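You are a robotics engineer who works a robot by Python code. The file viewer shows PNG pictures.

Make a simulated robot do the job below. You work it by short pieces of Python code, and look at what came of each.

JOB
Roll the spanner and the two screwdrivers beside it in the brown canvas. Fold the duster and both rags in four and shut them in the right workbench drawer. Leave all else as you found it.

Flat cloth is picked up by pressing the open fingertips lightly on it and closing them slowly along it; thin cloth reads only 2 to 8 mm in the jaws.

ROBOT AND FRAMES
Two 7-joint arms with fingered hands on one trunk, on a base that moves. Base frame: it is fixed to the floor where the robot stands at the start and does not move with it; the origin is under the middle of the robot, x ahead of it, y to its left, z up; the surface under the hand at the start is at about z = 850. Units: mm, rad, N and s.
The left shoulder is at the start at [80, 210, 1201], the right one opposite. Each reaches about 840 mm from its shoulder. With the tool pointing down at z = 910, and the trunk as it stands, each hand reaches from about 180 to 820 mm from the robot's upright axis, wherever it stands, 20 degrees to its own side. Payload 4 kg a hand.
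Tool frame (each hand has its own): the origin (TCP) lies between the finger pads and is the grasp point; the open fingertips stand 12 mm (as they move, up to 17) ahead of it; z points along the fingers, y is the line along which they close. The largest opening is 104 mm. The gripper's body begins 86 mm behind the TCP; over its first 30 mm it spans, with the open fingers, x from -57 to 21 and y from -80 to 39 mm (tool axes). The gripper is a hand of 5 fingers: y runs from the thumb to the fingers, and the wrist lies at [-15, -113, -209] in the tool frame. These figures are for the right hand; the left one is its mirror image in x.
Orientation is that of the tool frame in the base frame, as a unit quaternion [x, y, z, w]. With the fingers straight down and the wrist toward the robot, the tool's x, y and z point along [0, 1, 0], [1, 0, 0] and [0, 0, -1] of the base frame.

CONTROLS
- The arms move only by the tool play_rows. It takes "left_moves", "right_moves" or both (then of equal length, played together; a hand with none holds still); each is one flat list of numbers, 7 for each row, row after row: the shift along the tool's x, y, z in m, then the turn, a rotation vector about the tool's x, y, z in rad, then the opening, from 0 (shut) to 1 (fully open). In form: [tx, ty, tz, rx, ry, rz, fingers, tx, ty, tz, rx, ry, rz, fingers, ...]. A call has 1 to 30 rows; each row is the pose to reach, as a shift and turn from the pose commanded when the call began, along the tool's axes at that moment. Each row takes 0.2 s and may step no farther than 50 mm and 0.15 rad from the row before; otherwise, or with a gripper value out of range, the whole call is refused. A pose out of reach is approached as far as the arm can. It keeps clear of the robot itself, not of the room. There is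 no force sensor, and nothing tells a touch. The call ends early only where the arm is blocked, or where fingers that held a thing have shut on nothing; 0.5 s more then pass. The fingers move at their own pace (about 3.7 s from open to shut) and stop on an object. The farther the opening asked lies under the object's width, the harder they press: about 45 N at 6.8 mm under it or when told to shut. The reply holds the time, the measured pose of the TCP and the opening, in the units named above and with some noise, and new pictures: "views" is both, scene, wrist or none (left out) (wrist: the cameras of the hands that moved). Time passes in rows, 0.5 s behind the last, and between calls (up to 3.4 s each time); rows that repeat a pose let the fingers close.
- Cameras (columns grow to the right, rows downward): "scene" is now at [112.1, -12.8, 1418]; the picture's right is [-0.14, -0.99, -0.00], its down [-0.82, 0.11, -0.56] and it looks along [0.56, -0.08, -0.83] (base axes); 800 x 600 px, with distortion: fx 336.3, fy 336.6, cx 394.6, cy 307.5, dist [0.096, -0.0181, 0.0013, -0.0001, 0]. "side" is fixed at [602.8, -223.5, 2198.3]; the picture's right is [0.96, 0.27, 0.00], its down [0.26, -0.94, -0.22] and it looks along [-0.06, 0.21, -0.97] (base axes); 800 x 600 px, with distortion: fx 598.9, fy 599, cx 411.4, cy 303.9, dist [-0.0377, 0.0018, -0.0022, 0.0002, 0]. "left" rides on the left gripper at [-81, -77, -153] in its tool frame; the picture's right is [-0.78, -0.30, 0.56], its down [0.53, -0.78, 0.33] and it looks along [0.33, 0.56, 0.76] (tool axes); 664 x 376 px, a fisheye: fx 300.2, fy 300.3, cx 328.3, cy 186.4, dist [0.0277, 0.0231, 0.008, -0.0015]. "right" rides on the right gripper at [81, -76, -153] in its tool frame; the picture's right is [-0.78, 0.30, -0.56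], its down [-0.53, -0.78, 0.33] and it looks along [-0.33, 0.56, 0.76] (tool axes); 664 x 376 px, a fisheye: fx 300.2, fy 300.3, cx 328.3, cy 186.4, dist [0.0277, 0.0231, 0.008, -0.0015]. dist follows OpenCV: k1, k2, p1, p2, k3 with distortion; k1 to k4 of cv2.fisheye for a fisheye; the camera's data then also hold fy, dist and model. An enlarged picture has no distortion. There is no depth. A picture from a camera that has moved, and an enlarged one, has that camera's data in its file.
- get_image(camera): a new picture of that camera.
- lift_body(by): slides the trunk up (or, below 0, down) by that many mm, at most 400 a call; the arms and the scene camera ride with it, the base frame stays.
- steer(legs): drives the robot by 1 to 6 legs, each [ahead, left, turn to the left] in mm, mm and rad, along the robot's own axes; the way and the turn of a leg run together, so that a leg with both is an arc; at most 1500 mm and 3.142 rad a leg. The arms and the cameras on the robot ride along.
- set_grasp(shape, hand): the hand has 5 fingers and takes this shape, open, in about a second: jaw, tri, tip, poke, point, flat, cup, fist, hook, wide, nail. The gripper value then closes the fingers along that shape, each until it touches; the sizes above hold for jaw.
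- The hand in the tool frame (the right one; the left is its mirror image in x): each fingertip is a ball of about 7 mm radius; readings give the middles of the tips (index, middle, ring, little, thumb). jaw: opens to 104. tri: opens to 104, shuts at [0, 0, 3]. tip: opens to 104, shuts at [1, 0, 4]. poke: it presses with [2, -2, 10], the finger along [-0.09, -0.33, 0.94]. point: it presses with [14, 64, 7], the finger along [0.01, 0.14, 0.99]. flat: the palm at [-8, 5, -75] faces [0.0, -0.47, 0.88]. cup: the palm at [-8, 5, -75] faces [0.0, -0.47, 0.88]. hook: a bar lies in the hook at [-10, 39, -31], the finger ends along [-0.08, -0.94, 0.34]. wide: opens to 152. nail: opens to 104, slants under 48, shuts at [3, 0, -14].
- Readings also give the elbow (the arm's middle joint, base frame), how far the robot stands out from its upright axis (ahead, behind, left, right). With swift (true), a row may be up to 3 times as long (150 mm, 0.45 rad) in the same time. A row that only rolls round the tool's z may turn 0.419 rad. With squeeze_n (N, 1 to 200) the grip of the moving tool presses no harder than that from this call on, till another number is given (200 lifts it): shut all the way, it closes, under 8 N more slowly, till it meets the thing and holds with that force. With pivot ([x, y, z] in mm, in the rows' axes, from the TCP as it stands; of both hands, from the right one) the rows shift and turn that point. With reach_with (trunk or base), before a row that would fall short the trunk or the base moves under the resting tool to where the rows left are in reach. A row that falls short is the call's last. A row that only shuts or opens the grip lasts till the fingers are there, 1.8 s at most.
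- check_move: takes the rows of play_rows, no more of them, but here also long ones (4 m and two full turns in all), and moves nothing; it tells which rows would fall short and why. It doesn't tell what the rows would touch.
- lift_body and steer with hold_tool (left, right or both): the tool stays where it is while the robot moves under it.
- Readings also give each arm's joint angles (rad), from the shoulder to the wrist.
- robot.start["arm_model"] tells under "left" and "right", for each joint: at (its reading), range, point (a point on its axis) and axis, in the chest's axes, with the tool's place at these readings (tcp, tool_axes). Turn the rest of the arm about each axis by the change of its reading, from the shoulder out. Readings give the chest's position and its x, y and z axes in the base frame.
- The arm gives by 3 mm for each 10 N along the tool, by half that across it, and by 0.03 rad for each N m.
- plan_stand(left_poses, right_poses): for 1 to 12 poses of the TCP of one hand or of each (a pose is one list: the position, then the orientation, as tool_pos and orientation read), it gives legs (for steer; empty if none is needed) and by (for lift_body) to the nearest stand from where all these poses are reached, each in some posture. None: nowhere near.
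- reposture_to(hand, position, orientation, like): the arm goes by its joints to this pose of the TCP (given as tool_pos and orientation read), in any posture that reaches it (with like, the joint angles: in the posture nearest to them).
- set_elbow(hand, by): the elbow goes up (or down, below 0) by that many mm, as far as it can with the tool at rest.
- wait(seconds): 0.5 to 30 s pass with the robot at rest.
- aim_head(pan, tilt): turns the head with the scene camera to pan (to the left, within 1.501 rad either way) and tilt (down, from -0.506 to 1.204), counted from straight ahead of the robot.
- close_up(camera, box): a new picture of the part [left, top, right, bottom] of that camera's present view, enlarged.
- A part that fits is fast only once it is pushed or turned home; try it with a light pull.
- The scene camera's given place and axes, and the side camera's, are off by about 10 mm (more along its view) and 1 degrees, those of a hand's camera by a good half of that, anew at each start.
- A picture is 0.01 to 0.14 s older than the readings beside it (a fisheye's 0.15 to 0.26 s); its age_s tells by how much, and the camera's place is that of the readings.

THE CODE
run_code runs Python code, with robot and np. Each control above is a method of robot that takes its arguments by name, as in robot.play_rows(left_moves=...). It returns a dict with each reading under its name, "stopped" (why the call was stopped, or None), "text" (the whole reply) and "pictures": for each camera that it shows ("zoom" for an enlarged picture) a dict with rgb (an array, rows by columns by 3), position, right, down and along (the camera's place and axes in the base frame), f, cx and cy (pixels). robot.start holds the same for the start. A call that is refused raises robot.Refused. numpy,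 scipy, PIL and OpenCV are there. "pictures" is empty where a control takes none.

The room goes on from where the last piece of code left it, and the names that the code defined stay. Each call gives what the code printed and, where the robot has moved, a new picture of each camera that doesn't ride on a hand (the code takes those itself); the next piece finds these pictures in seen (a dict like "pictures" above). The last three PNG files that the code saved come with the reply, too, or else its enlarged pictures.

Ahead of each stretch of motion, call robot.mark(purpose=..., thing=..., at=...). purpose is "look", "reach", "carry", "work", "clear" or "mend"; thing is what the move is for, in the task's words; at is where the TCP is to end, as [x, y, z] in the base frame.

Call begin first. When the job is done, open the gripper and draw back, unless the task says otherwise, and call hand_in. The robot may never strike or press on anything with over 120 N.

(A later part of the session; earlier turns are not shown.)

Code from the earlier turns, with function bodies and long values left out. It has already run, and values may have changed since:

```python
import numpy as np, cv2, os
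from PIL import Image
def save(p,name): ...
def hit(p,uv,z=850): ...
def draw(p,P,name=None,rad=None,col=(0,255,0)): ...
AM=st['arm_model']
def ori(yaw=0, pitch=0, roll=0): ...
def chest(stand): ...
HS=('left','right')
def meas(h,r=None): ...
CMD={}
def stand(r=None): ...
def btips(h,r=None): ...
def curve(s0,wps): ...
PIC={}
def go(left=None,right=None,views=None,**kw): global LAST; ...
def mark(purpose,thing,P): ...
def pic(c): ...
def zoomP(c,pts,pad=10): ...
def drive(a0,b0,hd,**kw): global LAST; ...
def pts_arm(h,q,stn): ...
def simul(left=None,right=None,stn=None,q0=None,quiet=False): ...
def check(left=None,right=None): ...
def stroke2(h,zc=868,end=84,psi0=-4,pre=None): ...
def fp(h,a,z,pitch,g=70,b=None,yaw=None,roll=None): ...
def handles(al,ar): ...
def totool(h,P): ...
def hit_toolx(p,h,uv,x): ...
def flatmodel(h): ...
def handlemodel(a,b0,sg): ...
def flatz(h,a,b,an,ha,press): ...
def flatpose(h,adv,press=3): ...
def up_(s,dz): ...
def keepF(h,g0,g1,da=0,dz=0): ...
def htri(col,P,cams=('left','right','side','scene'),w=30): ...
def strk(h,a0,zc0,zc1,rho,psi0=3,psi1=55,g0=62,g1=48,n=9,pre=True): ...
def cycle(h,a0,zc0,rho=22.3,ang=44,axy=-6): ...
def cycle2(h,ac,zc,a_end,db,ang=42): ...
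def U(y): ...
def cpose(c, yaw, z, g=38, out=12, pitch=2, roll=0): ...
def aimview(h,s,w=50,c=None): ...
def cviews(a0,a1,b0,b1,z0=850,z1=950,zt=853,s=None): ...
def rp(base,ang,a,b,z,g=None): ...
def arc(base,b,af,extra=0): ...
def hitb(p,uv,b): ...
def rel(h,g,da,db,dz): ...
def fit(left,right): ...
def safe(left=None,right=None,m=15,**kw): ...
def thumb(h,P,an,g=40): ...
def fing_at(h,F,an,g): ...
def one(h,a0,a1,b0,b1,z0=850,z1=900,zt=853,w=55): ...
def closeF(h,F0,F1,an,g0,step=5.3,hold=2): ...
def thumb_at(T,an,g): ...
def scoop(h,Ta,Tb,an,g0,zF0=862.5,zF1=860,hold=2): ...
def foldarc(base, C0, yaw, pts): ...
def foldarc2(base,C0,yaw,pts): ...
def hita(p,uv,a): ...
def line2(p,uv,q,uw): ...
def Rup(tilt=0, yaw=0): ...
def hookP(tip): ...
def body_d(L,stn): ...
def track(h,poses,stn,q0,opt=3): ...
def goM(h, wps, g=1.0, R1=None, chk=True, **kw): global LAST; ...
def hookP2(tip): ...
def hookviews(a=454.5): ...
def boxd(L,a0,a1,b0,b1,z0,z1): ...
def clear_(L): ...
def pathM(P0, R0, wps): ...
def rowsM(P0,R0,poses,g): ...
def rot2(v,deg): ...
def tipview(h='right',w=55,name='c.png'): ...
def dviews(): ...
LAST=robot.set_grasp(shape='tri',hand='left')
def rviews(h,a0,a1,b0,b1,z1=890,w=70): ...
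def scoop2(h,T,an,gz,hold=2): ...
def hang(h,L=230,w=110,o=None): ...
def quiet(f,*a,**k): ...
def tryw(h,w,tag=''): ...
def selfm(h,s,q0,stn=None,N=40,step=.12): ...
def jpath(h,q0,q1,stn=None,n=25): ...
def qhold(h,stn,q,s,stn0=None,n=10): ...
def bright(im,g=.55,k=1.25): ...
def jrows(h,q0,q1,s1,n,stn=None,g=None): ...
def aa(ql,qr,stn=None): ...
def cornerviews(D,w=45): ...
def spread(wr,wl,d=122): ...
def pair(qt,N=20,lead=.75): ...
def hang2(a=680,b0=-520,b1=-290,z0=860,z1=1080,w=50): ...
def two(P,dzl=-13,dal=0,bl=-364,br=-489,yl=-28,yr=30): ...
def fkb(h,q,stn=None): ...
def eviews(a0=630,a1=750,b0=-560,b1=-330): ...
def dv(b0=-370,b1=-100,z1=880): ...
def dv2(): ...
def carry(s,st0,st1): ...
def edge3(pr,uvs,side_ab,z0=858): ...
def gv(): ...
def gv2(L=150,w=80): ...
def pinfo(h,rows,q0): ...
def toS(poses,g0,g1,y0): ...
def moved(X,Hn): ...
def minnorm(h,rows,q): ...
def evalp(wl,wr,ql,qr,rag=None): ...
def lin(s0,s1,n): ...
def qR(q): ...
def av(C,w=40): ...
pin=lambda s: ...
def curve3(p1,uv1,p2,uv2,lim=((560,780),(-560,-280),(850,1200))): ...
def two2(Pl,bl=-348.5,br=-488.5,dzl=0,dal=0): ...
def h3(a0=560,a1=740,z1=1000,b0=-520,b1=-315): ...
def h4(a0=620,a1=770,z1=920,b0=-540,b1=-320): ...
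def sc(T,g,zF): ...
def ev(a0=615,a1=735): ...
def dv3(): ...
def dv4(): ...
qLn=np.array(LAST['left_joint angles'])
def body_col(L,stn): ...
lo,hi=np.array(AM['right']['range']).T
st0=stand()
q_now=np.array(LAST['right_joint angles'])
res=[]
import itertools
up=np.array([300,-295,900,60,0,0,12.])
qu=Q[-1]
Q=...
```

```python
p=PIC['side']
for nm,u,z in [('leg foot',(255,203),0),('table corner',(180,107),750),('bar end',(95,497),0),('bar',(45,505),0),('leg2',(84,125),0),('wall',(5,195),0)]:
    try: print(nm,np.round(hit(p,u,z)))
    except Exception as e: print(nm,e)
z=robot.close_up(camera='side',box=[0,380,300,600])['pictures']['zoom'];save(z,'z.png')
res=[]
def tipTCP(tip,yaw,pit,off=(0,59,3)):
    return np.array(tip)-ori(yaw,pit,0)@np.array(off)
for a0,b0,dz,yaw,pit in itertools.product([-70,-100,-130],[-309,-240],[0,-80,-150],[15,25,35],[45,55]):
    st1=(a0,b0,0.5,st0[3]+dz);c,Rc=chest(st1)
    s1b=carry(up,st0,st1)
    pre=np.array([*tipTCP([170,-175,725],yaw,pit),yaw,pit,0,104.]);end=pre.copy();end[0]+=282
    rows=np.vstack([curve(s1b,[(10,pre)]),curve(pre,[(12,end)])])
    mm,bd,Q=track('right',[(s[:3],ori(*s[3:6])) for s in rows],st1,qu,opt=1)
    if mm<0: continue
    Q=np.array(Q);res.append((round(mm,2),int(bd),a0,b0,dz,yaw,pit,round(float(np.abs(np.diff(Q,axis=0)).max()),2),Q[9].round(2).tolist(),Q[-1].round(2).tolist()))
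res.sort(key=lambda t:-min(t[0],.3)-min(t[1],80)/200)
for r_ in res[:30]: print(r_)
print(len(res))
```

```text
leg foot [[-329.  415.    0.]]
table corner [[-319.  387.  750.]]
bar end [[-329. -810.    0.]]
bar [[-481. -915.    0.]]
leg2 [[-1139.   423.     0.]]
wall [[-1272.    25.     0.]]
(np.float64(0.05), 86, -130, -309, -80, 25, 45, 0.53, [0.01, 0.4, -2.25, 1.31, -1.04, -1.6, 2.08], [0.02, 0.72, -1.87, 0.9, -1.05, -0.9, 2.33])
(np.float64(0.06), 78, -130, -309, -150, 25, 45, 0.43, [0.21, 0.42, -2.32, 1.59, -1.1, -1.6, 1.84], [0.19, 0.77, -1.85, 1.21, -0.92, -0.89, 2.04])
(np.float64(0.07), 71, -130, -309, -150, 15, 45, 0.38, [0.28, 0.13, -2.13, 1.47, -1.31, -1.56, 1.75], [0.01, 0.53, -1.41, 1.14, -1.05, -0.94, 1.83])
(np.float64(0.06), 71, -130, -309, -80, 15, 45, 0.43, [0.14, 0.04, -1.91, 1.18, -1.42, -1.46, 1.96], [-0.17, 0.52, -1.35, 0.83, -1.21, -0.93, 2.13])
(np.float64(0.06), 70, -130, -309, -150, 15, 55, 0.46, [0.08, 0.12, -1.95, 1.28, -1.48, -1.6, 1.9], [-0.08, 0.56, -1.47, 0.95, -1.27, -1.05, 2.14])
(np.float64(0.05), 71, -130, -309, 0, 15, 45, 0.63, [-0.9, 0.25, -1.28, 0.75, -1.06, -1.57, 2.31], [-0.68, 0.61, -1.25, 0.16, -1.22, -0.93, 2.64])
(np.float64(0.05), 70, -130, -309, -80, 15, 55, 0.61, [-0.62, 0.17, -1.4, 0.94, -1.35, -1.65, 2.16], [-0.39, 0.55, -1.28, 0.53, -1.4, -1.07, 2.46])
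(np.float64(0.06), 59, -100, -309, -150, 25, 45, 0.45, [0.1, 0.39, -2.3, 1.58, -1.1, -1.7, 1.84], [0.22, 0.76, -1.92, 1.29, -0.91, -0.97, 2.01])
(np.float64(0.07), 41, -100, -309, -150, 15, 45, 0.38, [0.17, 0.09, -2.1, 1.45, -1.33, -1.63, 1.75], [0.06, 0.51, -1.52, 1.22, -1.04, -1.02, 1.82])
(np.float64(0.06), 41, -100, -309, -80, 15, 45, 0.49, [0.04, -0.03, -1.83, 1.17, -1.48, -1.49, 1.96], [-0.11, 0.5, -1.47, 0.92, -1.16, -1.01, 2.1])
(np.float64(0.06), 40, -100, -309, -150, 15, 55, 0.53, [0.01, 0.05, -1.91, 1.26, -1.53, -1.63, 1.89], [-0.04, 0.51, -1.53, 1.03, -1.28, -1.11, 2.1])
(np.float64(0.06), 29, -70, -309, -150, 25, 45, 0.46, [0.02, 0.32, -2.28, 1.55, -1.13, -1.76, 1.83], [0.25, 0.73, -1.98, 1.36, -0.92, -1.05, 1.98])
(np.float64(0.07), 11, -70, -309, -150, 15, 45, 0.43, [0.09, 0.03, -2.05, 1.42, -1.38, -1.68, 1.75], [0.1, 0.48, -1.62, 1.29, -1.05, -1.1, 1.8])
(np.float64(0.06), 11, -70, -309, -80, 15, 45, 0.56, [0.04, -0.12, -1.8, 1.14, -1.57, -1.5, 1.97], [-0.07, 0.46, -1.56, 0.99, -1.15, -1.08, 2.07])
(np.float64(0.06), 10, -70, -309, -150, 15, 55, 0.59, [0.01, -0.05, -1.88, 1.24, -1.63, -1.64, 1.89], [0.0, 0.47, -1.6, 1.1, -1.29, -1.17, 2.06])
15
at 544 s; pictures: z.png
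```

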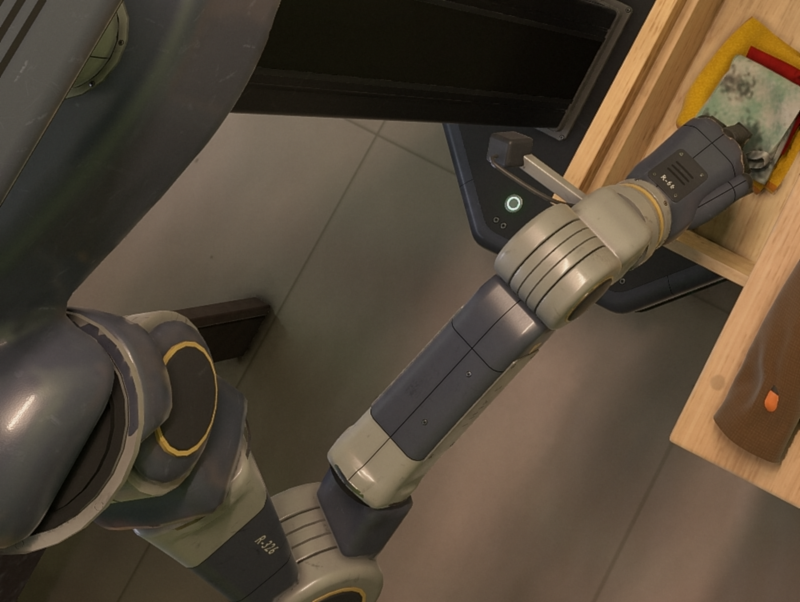

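```python
res=[]
for a0,b0,dz,yaw,p0,p1 in itertools.product([-40,-70,-100],[-309,-230,-150],[0,-60,-120],[0,12,25],[12,25],[40]):
    st1=(a0,b0,0.5,st0[3]+dz);c,Rc=chest(st1)
    s1b=carry(up,st0,st1)
    pre=np.array([*tipTCP([170,-175,715],yaw,p0),yaw,p0,0,104.]);end=np.array([*tipTCP([452,-175,715],yaw,p1),yaw,p1,0,104.])
    rows=np.vstack([curve(s1b,[(10,pre)]),curve(pre,[(12,end)])])
    mm,bd,Q=track('right',[(s[:3],ori(*s[3:6])) for s in rows],st1,qu,opt=1)
    if mm<0: continue
    Q=np.array(Q);m2=np.minimum(Q-lo,hi-Q)[9:].min()
    res.append((round(float(m2),2),round(float(mm),2),int(bd),a0,b0,dz,yaw,p0,round(float(np.abs(np.diff(Q,axis=0)).max()),2),Q[9].round(2).tolist(),Q[-1].round(2).tolist()))
res.sort(key=lambda t:-min(t[0],.3)-min(t[2],80)/200)
for r_ in res[:40]: print(r_)
print(len(res))
Image.fromarray(robot.start['pictures']['side']['rgb']).save('z.png')
```

```text
(0.32, 0.06, 83, -100, -309, 0, 25, 25, 0.39, [0.23, 0.25, -2.25, 1.28, -0.93, -1.32, 1.94], [-0.21, 0.58, -1.73, 0.58, -1.16, -0.86, 2.52])
(0.3, 0.07, 81, -100, -230, 0, 0, 12, 0.34, [0.44, 0.16, -2.26, 1.44, -0.69, -1.59, 1.9], [-0.37, 0.48, -1.35, 0.57, -0.98, -1.15, 2.32])
(0.23, 0.07, 83, -70, -309, 0, 25, 12, 0.28, [0.46, 0.2, -2.33, 1.46, -0.74, -1.3, 1.66], [-0.13, 0.51, -1.69, 0.69, -1.23, -0.89, 2.43])
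(0.23, 0.07, 83, -100, -309, -60, 25, 25, 0.34, [0.35, 0.29, -2.34, 1.53, -0.88, -1.42, 1.77], [0.07, 0.62, -1.82, 0.95, -1.05, -0.86, 2.21])
(0.22, 0.07, 88, -100, -309, 0, 25, 12, 0.22, [0.59, 0.2, -2.34, 1.47, -0.74, -1.2, 1.58], [-0.2, 0.52, -1.54, 0.58, -1.34, -0.81, 2.49])
(0.26, 0.07, 72, -100, -230, -60, 0, 12, 0.31, [0.52, 0.17, -2.31, 1.65, -0.71, -1.72, 1.75], [-0.06, 0.44, -1.45, 0.94, -1.02, -1.18, 2.04])
(0.29, 0.08, 65, -70, -309, -60, 12, 12, 0.22, [0.58, -0.03, -2.28, 1.54, -0.88, -1.5, 1.53], [1.49, -0.34, -2.04, 0.92, -2.26, -0.55, 2.11])
(0.31, 0.08, 63, -100, -309, -120, 12, 25, 0.26, [0.52, -0.0, -2.26, 1.58, -1.08, -1.54, 1.54], [1.48, -0.39, -1.97, 1.12, -2.01, -0.41, 1.74])
(0.26, 0.14, 68, -100, -309, -120, 25, 12, 0.14, [0.64, 0.18, -2.31, 1.86, -0.68, -1.45, 1.25], [0.27, 0.48, -1.6, 1.22, -1.09, -0.71, 1.81])
(0.35, 0.15, 59, -100, -309, -120, 12, 12, 0.17, [0.65, -0.07, -2.22, 1.72, -0.88, -1.54, 1.29], [1.49, -0.38, -1.99, 1.12, -1.98, -0.42, 1.73])
(0.19, 0.08, 83, -100, -309, -60, 25, 12, 0.17, [0.66, 0.21, -2.38, 1.68, -0.7, -1.33, 1.42], [0.1, 0.5, -1.6, 0.95, -1.24, -0.75, 2.14])
(0.33, 0.07, 57, -70, -230, 0, 0, 12, 0.36, [0.32, 0.14, -2.24, 1.43, -0.68, -1.66, 1.97], [-0.32, 0.44, -1.44, 0.66, -0.96, -1.23, 2.29])
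(0.2, 0.08, 76, -70, -309, -60, 25, 12, 0.2, [0.53, 0.21, -2.37, 1.67, -0.71, -1.42, 1.5], [0.15, 0.52, -1.79, 1.03, -1.14, -0.87, 2.13])
(0.18, 0.06, 84, -100, -230, 0, 12, 12, 0.38, [0.28, 0.42, -2.39, 1.55, -0.51, -1.56, 1.99], [-0.03, 0.57, -1.91, 0.73, -0.92, -1.07, 2.42])
(0.37, 0.06, 54, -100, -230, 0, 0, 25, 0.51, [0.09, 0.09, -2.0, 1.21, -0.91, -1.64, 2.07], [-0.37, 0.49, -1.41, 0.57, -0.94, -1.16, 2.32])
(0.36, 0.06, 53, -70, -309, 0, 25, 25, 0.41, [0.09, 0.22, -2.21, 1.27, -0.91, -1.41, 1.97], [-0.15, 0.56, -1.82, 0.69, -1.1, -0.94, 2.45])
(0.2, 0.07, 73, -100, -309, -120, 25, 25, 0.25, [0.46, 0.29, -2.37, 1.74, -0.88, -1.48, 1.57], [0.23, 0.64, -1.8, 1.22, -0.94, -0.84, 1.93])
(0.19, 0.08, 72, -100, -309, -60, 12, 12, 0.23, [0.68, -0.02, -2.28, 1.55, -0.86, -1.43, 1.47], [1.68, -0.39, -2.12, 0.84, -2.39, -0.5, 2.18])
(0.31, 0.08, 48, -100, -309, -120, 0, 25, 0.25, [0.66, -0.26, -2.2, 1.41, -1.29, -1.56, 1.58], [1.55, -0.54, -2.01, 0.94, -2.13, -0.69, 1.83])
(0.3, 0.16, 47, -100, -309, -120, 0, 12, 0.18, [0.72, -0.29, -2.16, 1.57, -1.09, -1.57, 1.36], [1.56, -0.53, -2.04, 0.94, -2.1, -0.7, 1.82])
(0.27, 0.08, 52, -70, -309, -60, 0, 12, 0.22, [0.69, -0.25, -2.23, 1.38, -1.05, -1.54, 1.59], [1.6, -0.51, -2.08, 0.71, -2.28, -0.82, 2.09])
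(0.15, 0.07, 76, -100, -230, -60, 12, 12, 0.33, [0.43, 0.41, -2.41, 1.76, -0.56, -1.66, 1.8], [0.21, 0.63, -1.98, 1.07, -0.9, -1.1, 2.17])
(0.26, 0.07, 53, -40, -309, 0, 25, 12, 0.31, [0.34, 0.17, -2.31, 1.45, -0.74, -1.38, 1.72], [-0.09, 0.49, -1.81, 0.77, -1.16, -0.98, 2.38])
(0.26, 0.07, 53, -70, -309, -60, 25, 25, 0.36, [0.21, 0.27, -2.31, 1.51, -0.87, -1.51, 1.81], [0.1, 0.62, -1.93, 1.03, -1.0, -0.96, 2.19])
(0.33, 0.1, 45, -70, -309, -120, 0, 12, 0.19, [0.69, -0.29, -2.24, 1.55, -1.08, -1.65, 1.43], [1.43, -0.47, -2.03, 1.01, -2.0, -0.77, 1.78])
(0.21, 0.07, 63, -100, -309, -60, 12, 25, 0.31, [0.47, -0.01, -2.19, 1.38, -1.1, -1.44, 1.72], [1.66, -0.41, -2.07, 0.84, -2.45, -0.49, 2.21])
(0.27, 0.09, 50, -70, -309, -120, 12, 12, 0.17, [0.63, -0.08, -2.3, 1.71, -0.91, -1.61, 1.36], [1.31, -0.32, -1.94, 1.19, -1.86, -0.51, 1.69])
(0.2, 0.06, 64, -70, -230, 0, 12, 12, 0.41, [0.13, 0.4, -2.36, 1.54, -0.47, -1.65, 2.08], [0.01, 0.55, -2.0, 0.81, -0.89, -1.16, 2.39])
(0.19, 0.05, 62, -100, -230, -60, 12, 25, 0.5, [0.07, 0.46, -2.38, 1.58, -0.61, -1.82, 2.09], [0.18, 0.66, -2.03, 1.07, -0.84, -1.14, 2.2])
(0.21, 0.07, 57, -70, -230, -60, 0, 12, 0.32, [0.41, 0.15, -2.3, 1.64, -0.71, -1.79, 1.82], [-0.01, 0.41, -1.56, 1.01, -1.01, -1.26, 2.03])
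(0.17, 0.07, 64, -70, -230, -60, 12, 12, 0.36, [0.29, 0.39, -2.4, 1.75, -0.54, -1.76, 1.89], [0.23, 0.62, -2.08, 1.14, -0.87, -1.2, 2.18])
(0.22, 0.06, 54, -100, -230, -60, 0, 25, 0.41, [0.23, 0.16, -2.18, 1.45, -0.87, -1.78, 1.93], [-0.06, 0.47, -1.52, 0.94, -0.96, -1.21, 2.06])
(0.22, 0.07, 53, -70, -309, -120, 25, 25, 0.31, [0.33, 0.26, -2.35, 1.72, -0.89, -1.58, 1.62], [0.25, 0.66, -1.92, 1.29, -0.9, -0.96, 1.95])
(0.3, 0.08, 35, -40, -309, -60, 12, 12, 0.26, [0.5, -0.06, -2.27, 1.52, -0.9, -1.56, 1.58], [1.3, -0.29, -1.97, 0.98, -2.12, -0.63, 2.04])
(0.21, 0.07, 53, -40, -309, -60, 25, 12, 0.26, [0.42, 0.18, -2.35, 1.66, -0.73, -1.5, 1.56], [0.17, 0.54, -1.93, 1.1, -1.07, -0.98, 2.12])
(0.19, 0.08, 57, -70, -309, -120, 25, 12, 0.15, [0.6, 0.16, -2.37, 1.85, -0.72, -1.53, 1.31], [0.33, 0.51, -1.78, 1.29, -1.04, -0.83, 1.83])
(0.39, 0.07, 33, -70, -309, -60, 12, 25, 0.32, [0.38, -0.05, -2.17, 1.36, -1.13, -1.5, 1.75], [1.48, -0.35, -2.01, 0.92, -2.28, -0.55, 2.12])
(0.33, 0.08, 33, -70, -309, -120, 12, 25, 0.29, [0.43, -0.04, -2.24, 1.56, -1.11, -1.61, 1.58], [1.3, -0.33, -1.9, 1.19, -1.89, -0.5, 1.7])
(0.06, 0.06, 83, -100, -230, -60, 25, 12, 0.34, [0.19, 0.73, -2.5, 1.86, -0.37, -1.59, 1.99], [0.39, 0.73, -2.17, 1.12, -1.06, -0.9, 2.33])
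(0.34, 0.08, 31, -40, -309, -60, 0, 12, 0.24, [0.62, -0.27, -2.22, 1.36, -1.07, -1.6, 1.65], [1.46, -0.46, -2.05, 0.78, -2.18, -0.87, 2.05])
85
at 544 s; pictures: z.png
```

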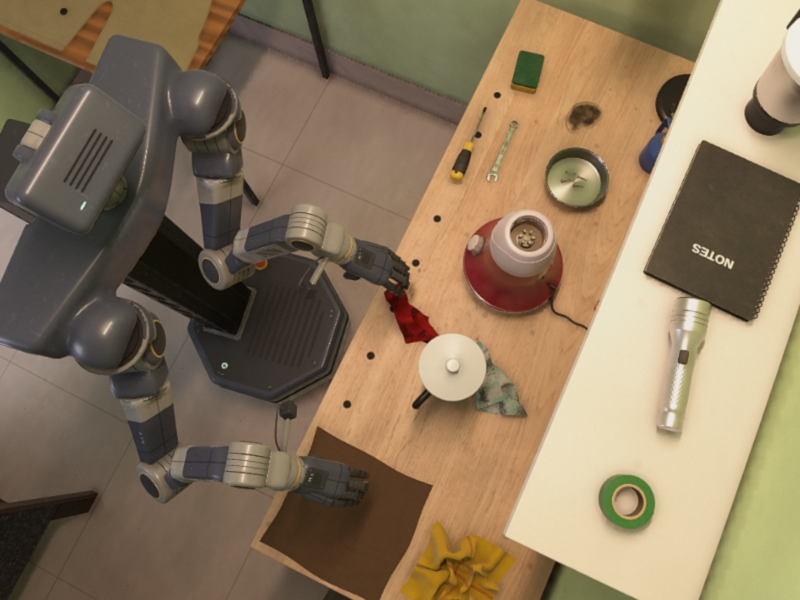

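```python
up=np.array([298,-285,868,48,4,0,104.])
w=[(2,[310,-295,835,70,-9,0,30]),(4,up)]
tryw('right',w,'up')
mark('clear','folded rags in the drawer',up)
l,r=fit(None,w);go(None,r,squeeze_n=200)
mark('reach','right workbench drawer',carry(up,stand(),(-92,-309,.5,stand()[3])))
drive(-92,-309,0.5)
```

```text
up True 30 right err 0.0 margin 0.05 {'bench': 30, 'roll': 51, 'dfront': 66, 'dside': 48} q [ 1.22  0.53 -2.52  2.26 -0.1  -1.21  0.64] elb [ 195. -676.  982.] 
["right joints allow a turn about the tool's z of: [1.222, -4.712]"]
t 545.6 stopped None stand [  67.2 -309.2    0.5 1231.9]
  left cmd [ 442.7  -21.  1074.9  -28.2   41.9    0.1   22. ] meas [ 443.   -21.2 1074.7  -28.2   41.9    0.1   22.7] elb [138. -71. 933.] q [ 1.5   0.16 -0.46  2.2   1.46 -1.64 -0.8 ]
  right cmd [ 298. -285.  868.   48.    4.    0.  104.] meas [ 298.6 -285.2  868.5   48.     3.8   -0.1  101.8] elb [ 217. -680.  987.] q [ 1.09  0.57 -2.44  2.26 -0.1  -1.23  0.72]
t 547.6 stopped None stand [ -90.  -308.     0.2 1231.9]
  left cmd [ 285.7  -19.5 1074.8  -28.1   41.9    0.    22. ] meas [ 285.7  -19.5 1074.8  -28.1   41.9    0.    22.7] elb [-20. -69. 933.] q [ 1.5   0.16 -0.46  2.2   1.46 -1.64 -0.8 ]
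  right cmd [ 141.1 -283.2  868.3   48.2    3.8   -0.1  104. ] meas [ 141.1 -283.2  868.3   48.2    3.8   -0.1   97.7] elb [  60. -677.  987.] q [ 1.08  0.56 -2.44  2.26 -0.09 -1.23  0.71]
 987.0]
trunk travel left (down, up): [-607.0, 233.0]
robot x, y, heading: [-138.3, -289.8, -0.151]
stands out: [410.0, 270.0, 470.0, 430.0]
chest position: [-136.5, -290.4, 1231.9]
chest axes: [[0.9887, -0.15, -0.0011], [0.15, 0.9887, -0.0003], [0.0011, 0.0001, 1.0]]
head pan, tilt: [-0.002, 1.051]
at 548 s; pictures: scene, side
```

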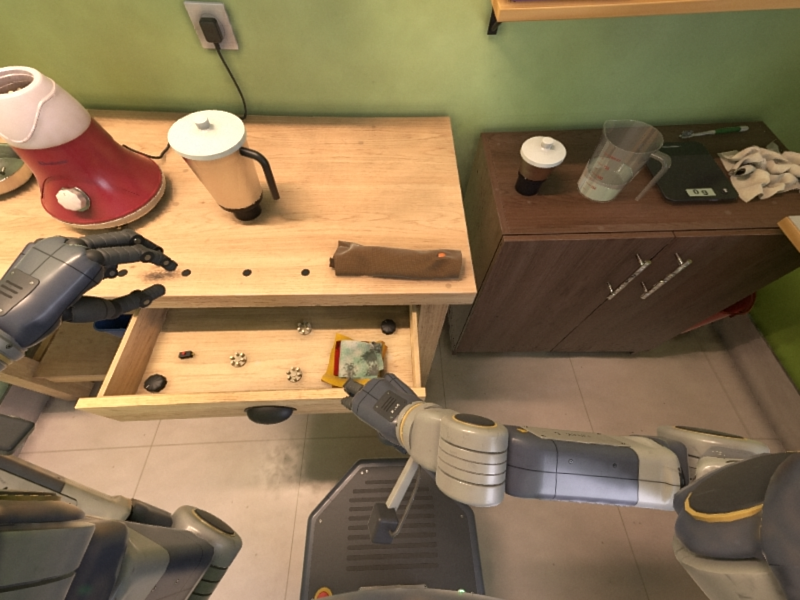

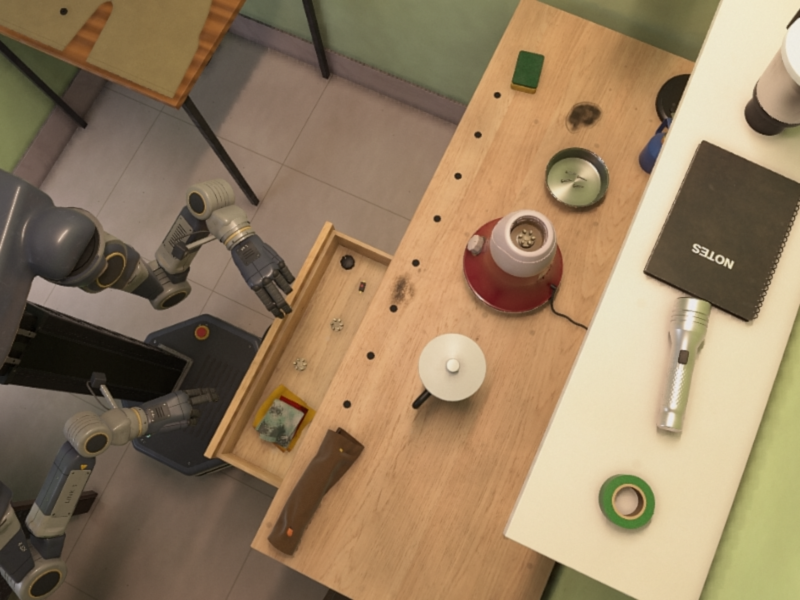

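```python
pp=[[a,b,z] for a in(200,420) for b in(-380,-120) for z in(690,790)]
save(zoomP('side',pp,4),'z1.png');save(zoomP('scene',pp,4),'z2.png')
def ST(a,b,z,yaw,pit): return np.array([*tipTCP([a,b,z],yaw,pit),yaw,pit,0,104.])
print(btips('right').round())
pre=ST(172,-185,718,25,18);con=ST(190,-185,716,25,19);end=ST(440,-185,714,25,40);end2=ST(456,-185,714,25,40)
mid=ST(168,-215,800,36,10)
print(mid.round(),pre.round(),end.round())
w=[(3,mid),(4,pre),(2,con),(14,end),(3,end2)]
tryw('right',w,'push')
l,r=fit(None,w);simul(l,r)
```

```text
[[ 173. -234.  870.]
 [ 187. -245.  868.]
 [ 152. -307.  924.]
 [ 160. -317.  930.]
 [ 102. -327.  863.]]
[ 121. -249.  793.   36.   10.    0.  104.] [ 120. -209.  703.   25.   18.    0.  104.] [ 397. -205.  678.   25.   40.    0.  104.]
push True -50 right err 0.0 margin 0.05 {'bench': 33, 'roll': 87, 'dfront': -50, 'dside': -13} q [-0.13  0.51 -1.59  0.62 -1.36 -0.81  2.49] elb [ 136. -516.  970.] 
left err 0 margin 0.36 {} q [ 1.5   0.16 -0.46  2.2   1.46 -1.64 -0.8 ] elb [-19. -67. 933.]
right err 0.0 margin 0.05 {'bench': 33, 'roll': 87, 'dfront': -50, 'dside': -13} q [-0.13  0.51 -1.59  0.62 -1.36 -0.81  2.49] elb [ 136. -516.  970.]
arm-arm 76
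at 551 s; pictures: scene, side, z1.png, z2.png
```

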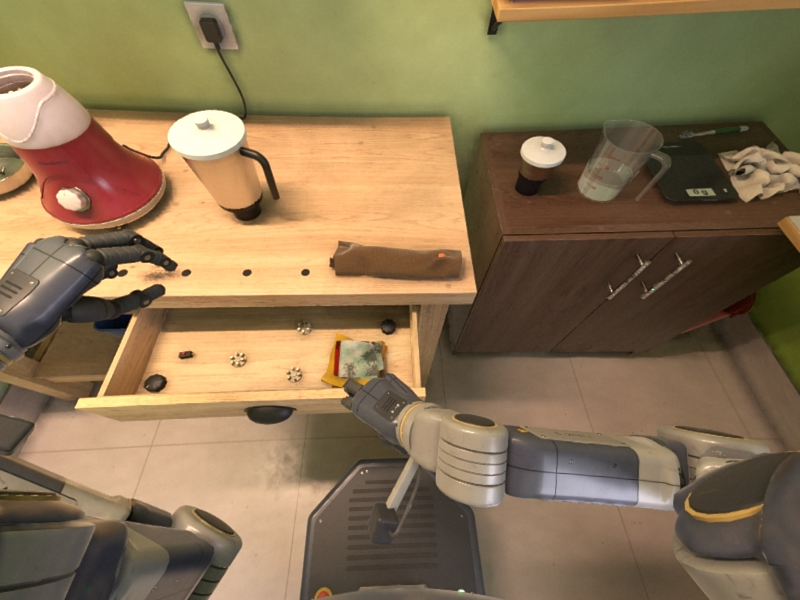

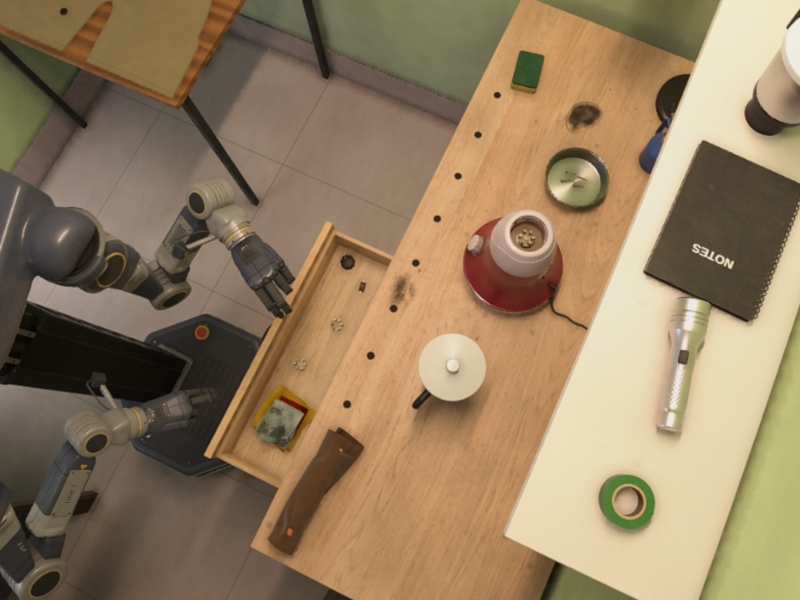

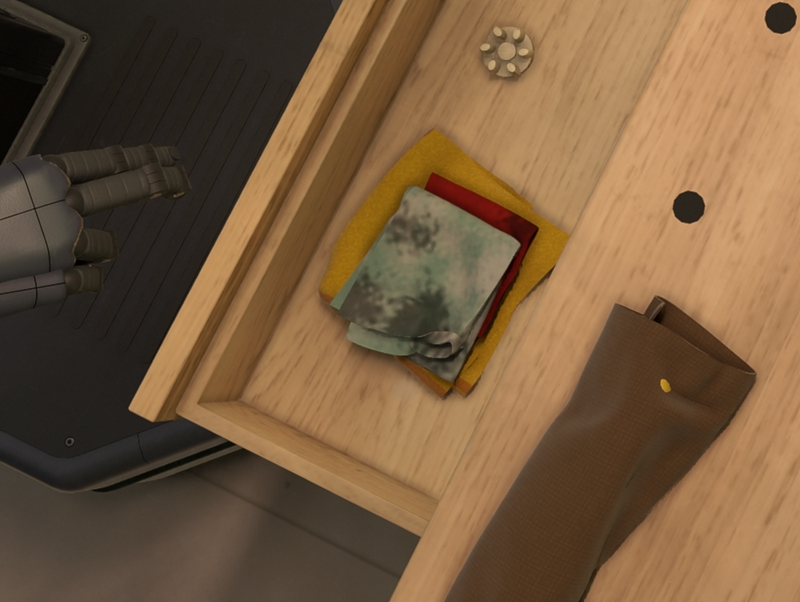

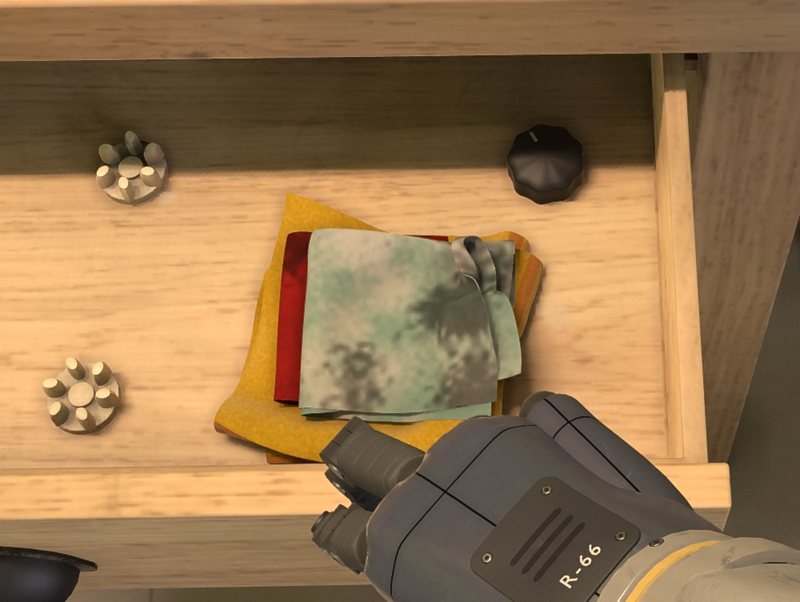

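```python
con=ST(184,-185,716,25,19);end=ST(430,-185,714,25,39);end2=ST(447,-185,714,25,40)
w=[(3,mid),(4,pre),(1,con)]
mark('reach','right workbench drawer',con)
l,r=fit(None,[(3,mid),(4,pre),(2,con),(15,end),(3,end2)])
rows=curve(CMD['right'],r);n0=sum(x[0] for x in r[:3])
assert check(None,rows)
go(None,rows[:n0])
mark('work','right workbench drawer',end2)
go(None,rows[n0:],views='wrist')
print(btips('right').round(1));print((meas('right')-CMD['right']).round(1))
save(PIC['right'],'w.png')
```

```text
27 rows in reach
["right joints allow a turn about the tool's z of: [1.222, -1.92]"]
t 553.2 stopped None stand [ -89.8 -307.4    0.2 1231.9]
  left cmd [ 285.7  -19.5 1074.8  -28.1   41.9    0.    22. ] meas [ 285.9  -19.1 1074.6  -28.1   41.9    0.    22.7] elb [-20. -69. 933.] q [ 1.5   0.16 -0.46  2.2   1.46 -1.64 -0.8 ]
  right cmd [ 132.6 -209.   699.6   25.    19.     0.   104. ] meas [ 132.8 -208.5  700.1   25.    18.9   -0.    97.7] elb [  82. -564.  950.] q [ 0.32  0.3  -2.31  1.41 -0.79 -1.31  1.83]
["right joints allow a turn about the tool's z of: [1.571, -1.745]"]
t 557.3 stopped None stand [ -90.8 -307.6    0.2 1231.9]
  left cmd [ 285.7  -19.5 1074.8  -28.1   41.9    0.    22. ] meas [ 285.1  -19.1 1075.   -28.1   41.9    0.    22.7] elb [-20. -69. 933.] q [ 1.5   0.16 -0.46  2.2   1.46 -1.64 -0.8 ]
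  right cmd [ 404.3 -204.9  678.4   25.    40.     0.   104. ] meas [ 395.1 -203.1  674.4   25.9   39.8    0.1  102.3] elb [ 152. -517.  979.] q [-0.13  0.55 -1.81  0.66 -1.17 -0.9   2.49]
[[ 433.  -174.7  709.7]
 [ 443.  -189.8  711.3]
 [ 368.9 -243.3  713. ]
 [ 369.8 -256.6  716.8]
 [ 354.9 -221.9  635.5]]
[-9.2  1.8 -4.   0.9 -0.2  0.1 -1.7]
at 557 s; pictures: scene, side, w.png
```

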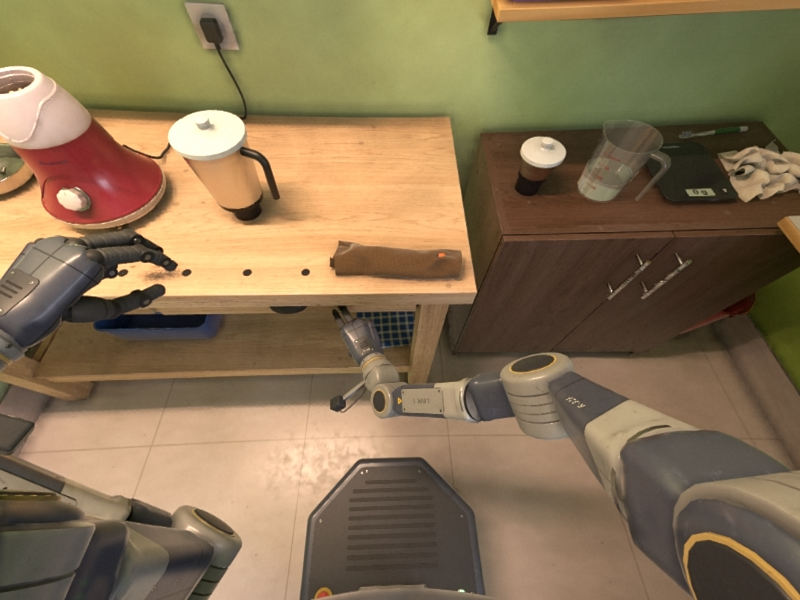

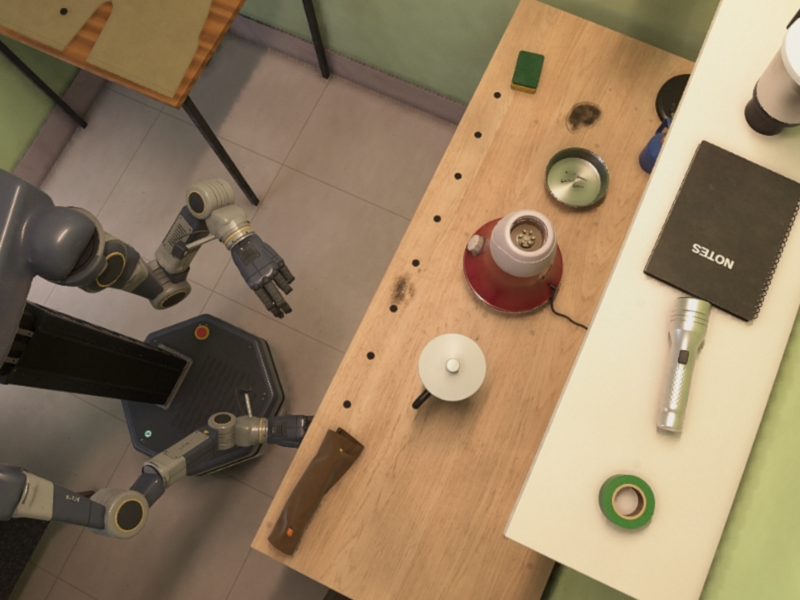

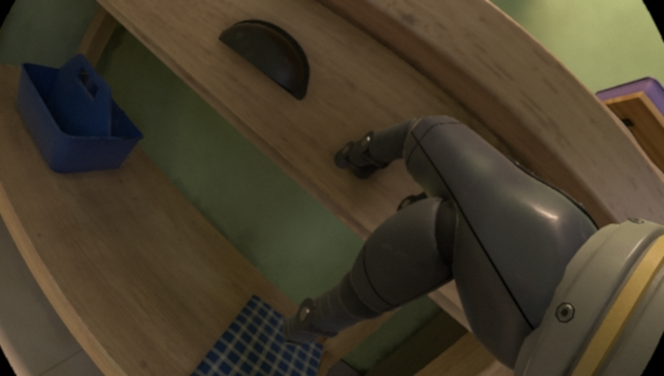

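```python
t0=btips('right')[1].copy()
s=CMD['right'].copy();s[0]+=9
mark('work','right workbench drawer',s)
go(None,lin(CMD['right'],s,3),views='wrist')
print(t0.round(1),btips('right')[1].round(1));print((meas('right')-CMD['right']).round(1))
z=robot.close_up(camera='right',box=[80,0,480,260])['pictures']['zoom'];Image.fromarray(np.clip(z['rgb']*1.8,0,255).astype(np.uint8)).save('w.png')
```

```text
["right joints allow a turn about the tool's z of: [1.571, -1.745]"]
t 558.3 stopped None stand [ -92.3 -307.9    0.2 1231.9]
  left cmd [ 285.7  -19.5 1074.8  -28.1   41.9    0.    22. ] meas [ 283.7  -19.3 1075.4  -28.3   42.     0.2   22.7] elb [-20. -69. 933.] q [ 1.5   0.16 -0.46  2.2   1.46 -1.64 -0.8 ]
  right cmd [ 413.3 -204.9  678.4   25.    40.     0.   104. ] meas [ 400.5 -202.7  677.    26.    40.4   -0.1  102.3] elb [ 153. -514.  980.] q [-0.14  0.56 -1.8   0.64 -1.17 -0.9   2.5 ]
[ 443.  -189.8  711.3] [ 446.1 -189.   711.9]
[-12.8   2.3  -1.4   1.    0.4  -0.1  -1.7]
at 558 s; pictures: scene, side, w.png
```

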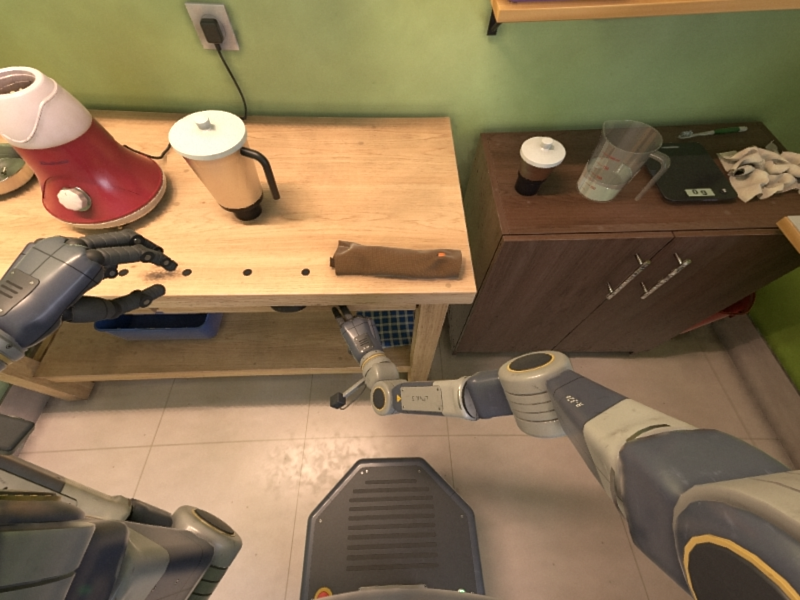

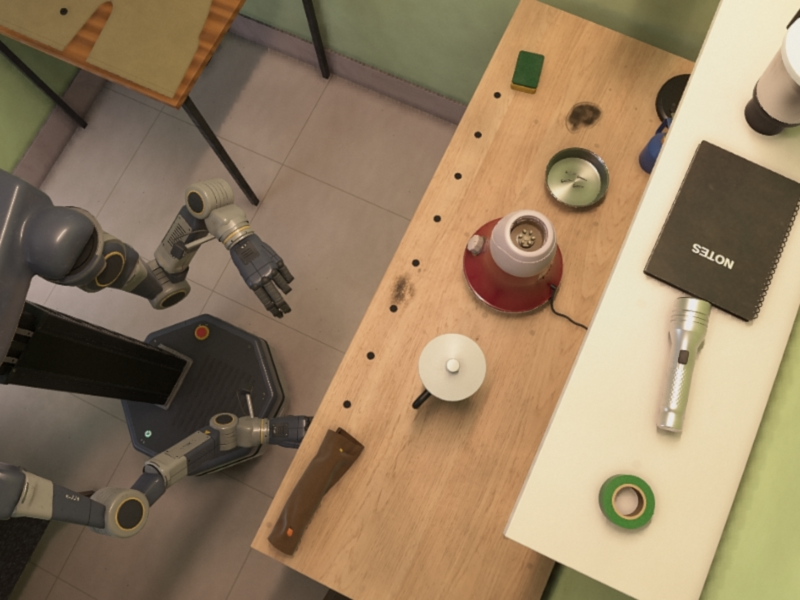

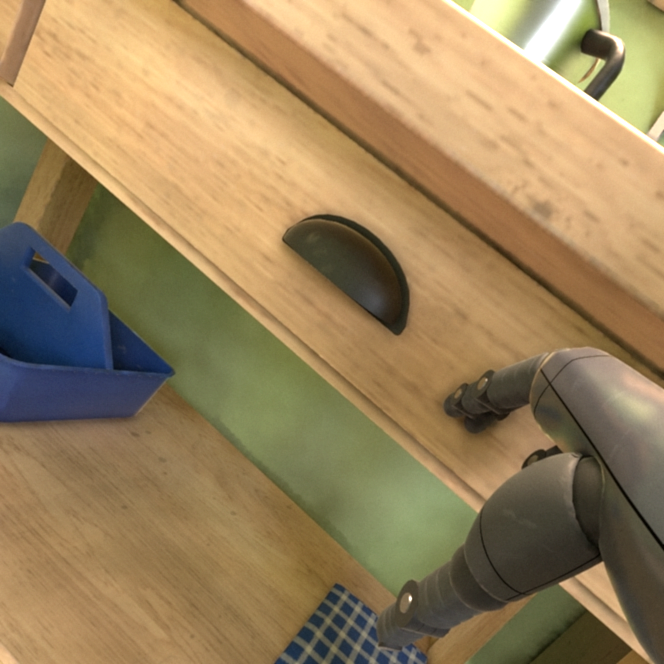

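```python
back=np.array([225,-250,735,25,32,0,104.])
w=[(3,[350,-210,680,25,39,0,104]),(5,back)]
sl=CMD['left'].copy();sl[6]=104
l,r=fit([(3,[*CMD['left'][:6],55]),(5,sl)],w)
simul(l,r);assert check(l,r)
mark('clear','right workbench drawer',back)
go(l,r,views='wrist')
save(PIC['right'],'w.png')
pp=[[455,b,z] for b in(-420,420) for z in(660,810)]
z=zoomP('right',pp,6);Image.fromarray(np.clip(z['rgb']*1.5,0,255).astype(np.uint8)).save('z1.png')
pts=[[454.5,b,zz] for b in(-378,-200,0,249) for zz in(675,792)]
im=draw(z,pts);Image.fromarray(np.clip(im*1.5,0,255).astype(np.uint8)).save('z2.png')
```

```text
left err 0.0 margin 0.37 {} q [ 1.49  0.16 -0.47  2.2   1.45 -1.62 -0.8 ] elb [-22. -66. 933.]
right err 0.0 margin 0.06 {'bench': 34, 'roll': 91, 'dfront': -50, 'dside': -6} q [ 0.63  0.49 -2.5   1.47 -1.01 -1.21  1.97] elb [ 107. -618.  976.]
arm-arm 139
8 rows in reach
["left joints allow a turn about the tool's z of: [3.316, -0.698]", "right joints allow a turn about the tool's z of: [4.887, -1.92]"]
t 561.0 stopped None stand [ -89.6 -307.6    0.2 1231.8]
  left cmd [ 285.7  -19.5 1074.8  -28.1   41.9    0.   104. ] meas [ 285.7  -19.5 1075.1  -28.1   41.9    0.   103.4] elb [-20. -69. 933.] q [ 1.5   0.16 -0.46  2.2   1.46 -1.64 -0.8 ]
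  right cmd [ 225. -250.  735.   25.   32.    0.  104.] meas [ 225.1 -249.7  734.8   24.8   31.8    0.1  101.8] elb [ 121. -613.  979.] q [ 0.55  0.52 -2.49  1.48 -0.96 -1.25  1.99]
at 561 s; pictures: scene, side, w.png, z1.png, z2.png
```

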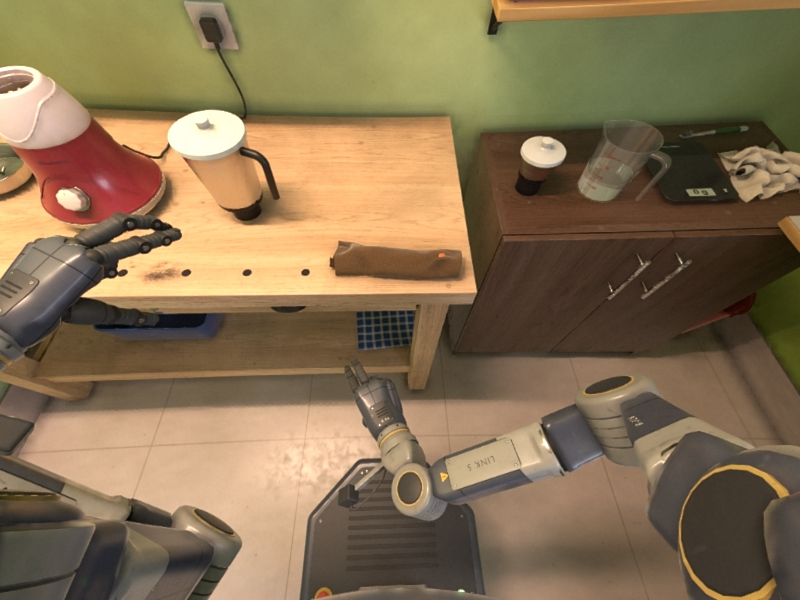

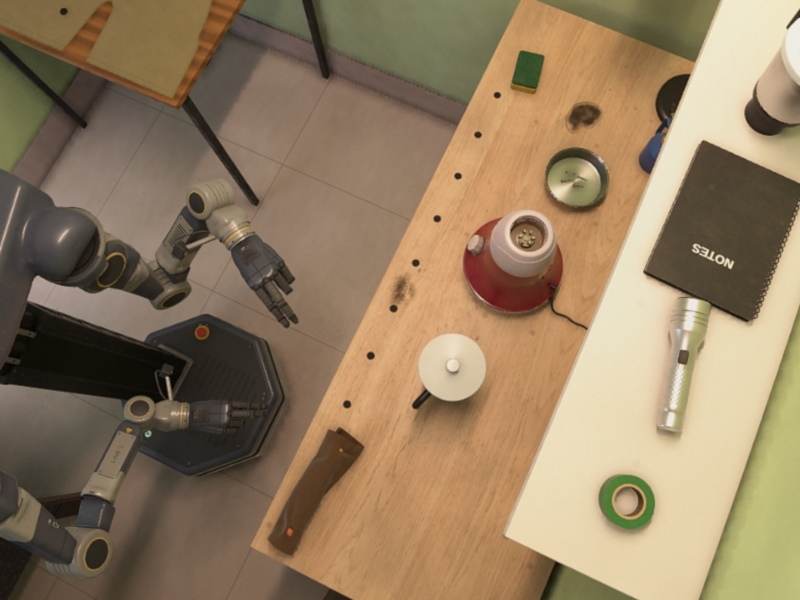

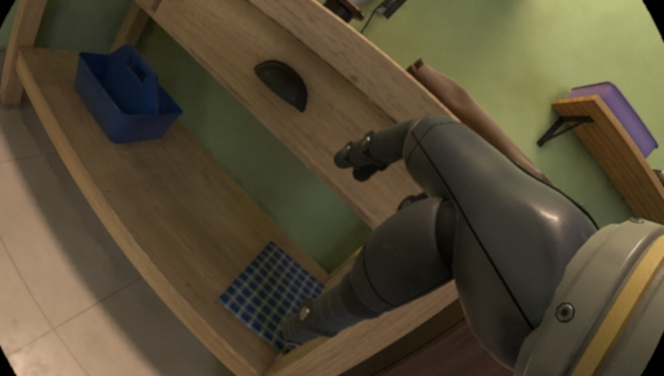

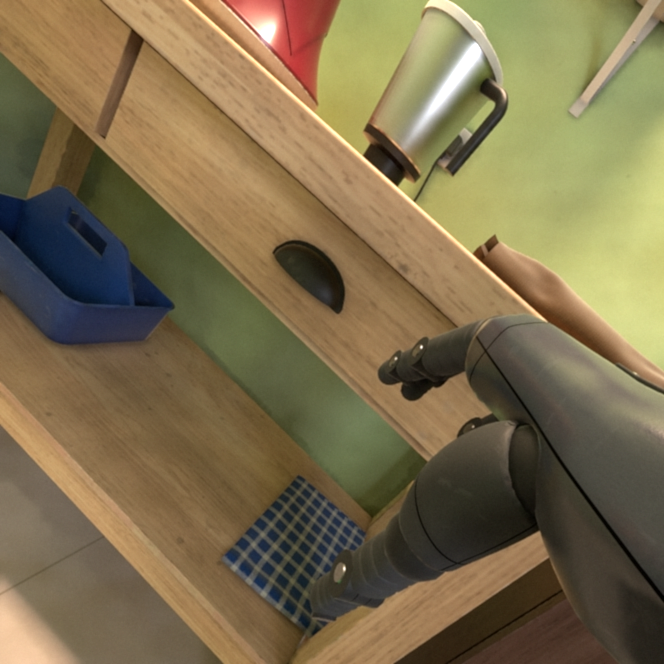

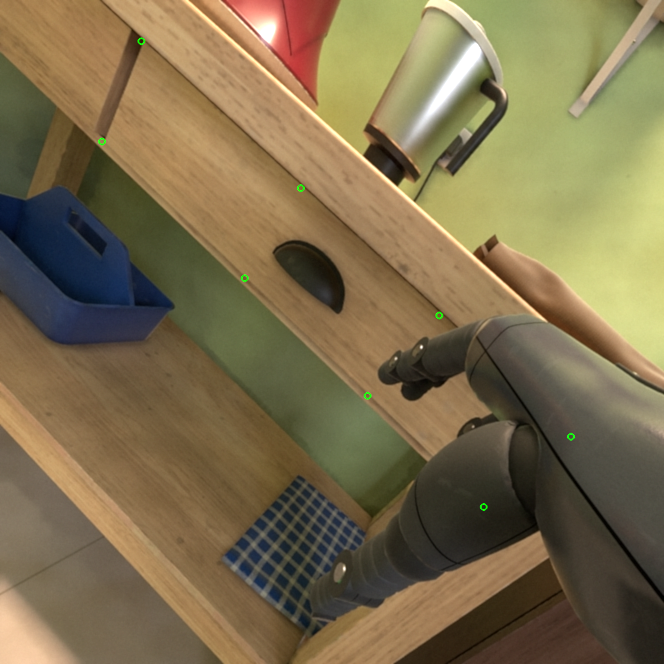

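```python
pp=[[a,b,z] for a in(410,550) for b in(-490,-150) for z in(850,895)]
save(zoomP('scene',pp,4),'z1.png');save(zoomP('side',pp,4),'z2.png')
A=robot.start['pictures']['side']['rgb'].astype(float);B=robot.get_image(camera='side')['pictures']['side']['rgb'].astype(float)
Image.fromarray(((A+B)/2).astype(np.uint8)).save('z3.png')
```

```text
at 561 s; pictures: z1.png, z2.png, z3.png
```

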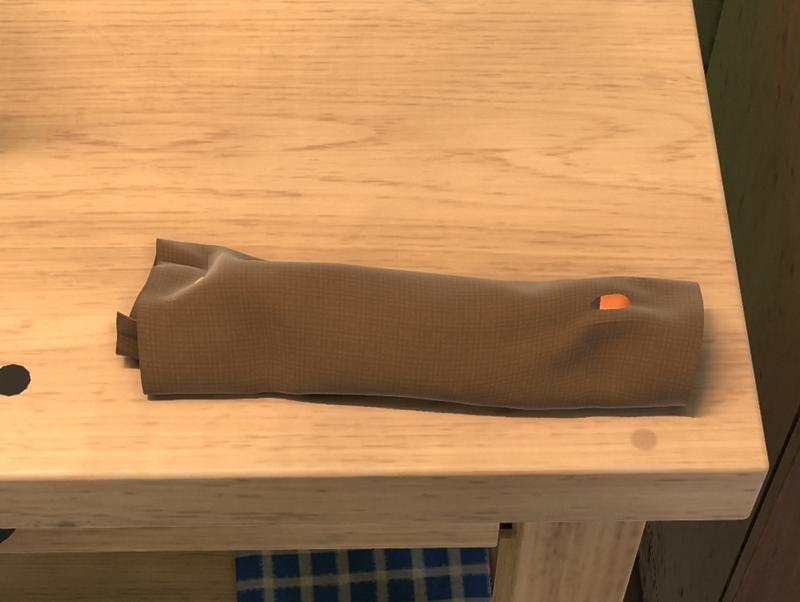

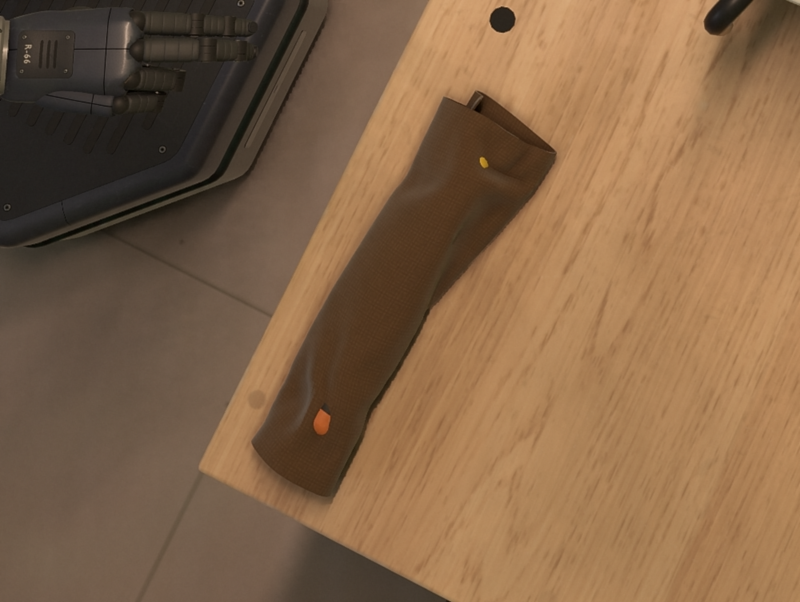

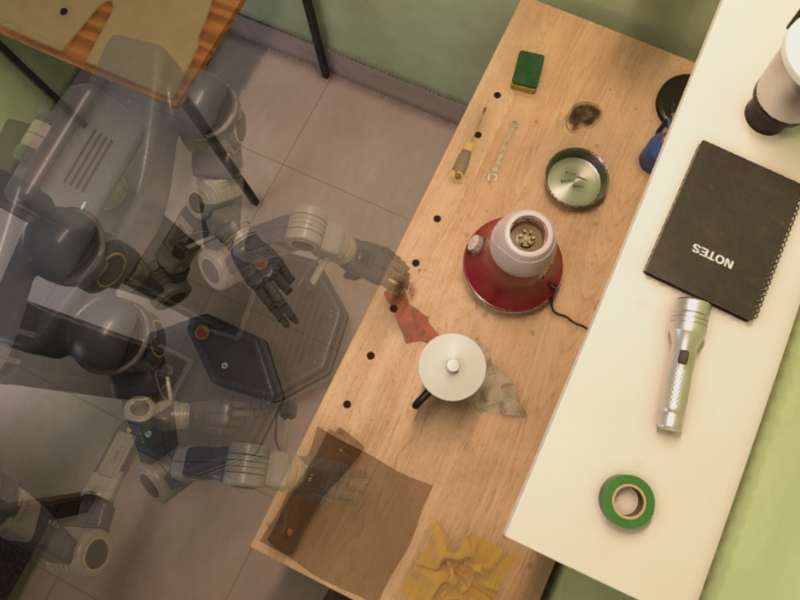

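Request:
hand_in()

```text
Handed in.
```

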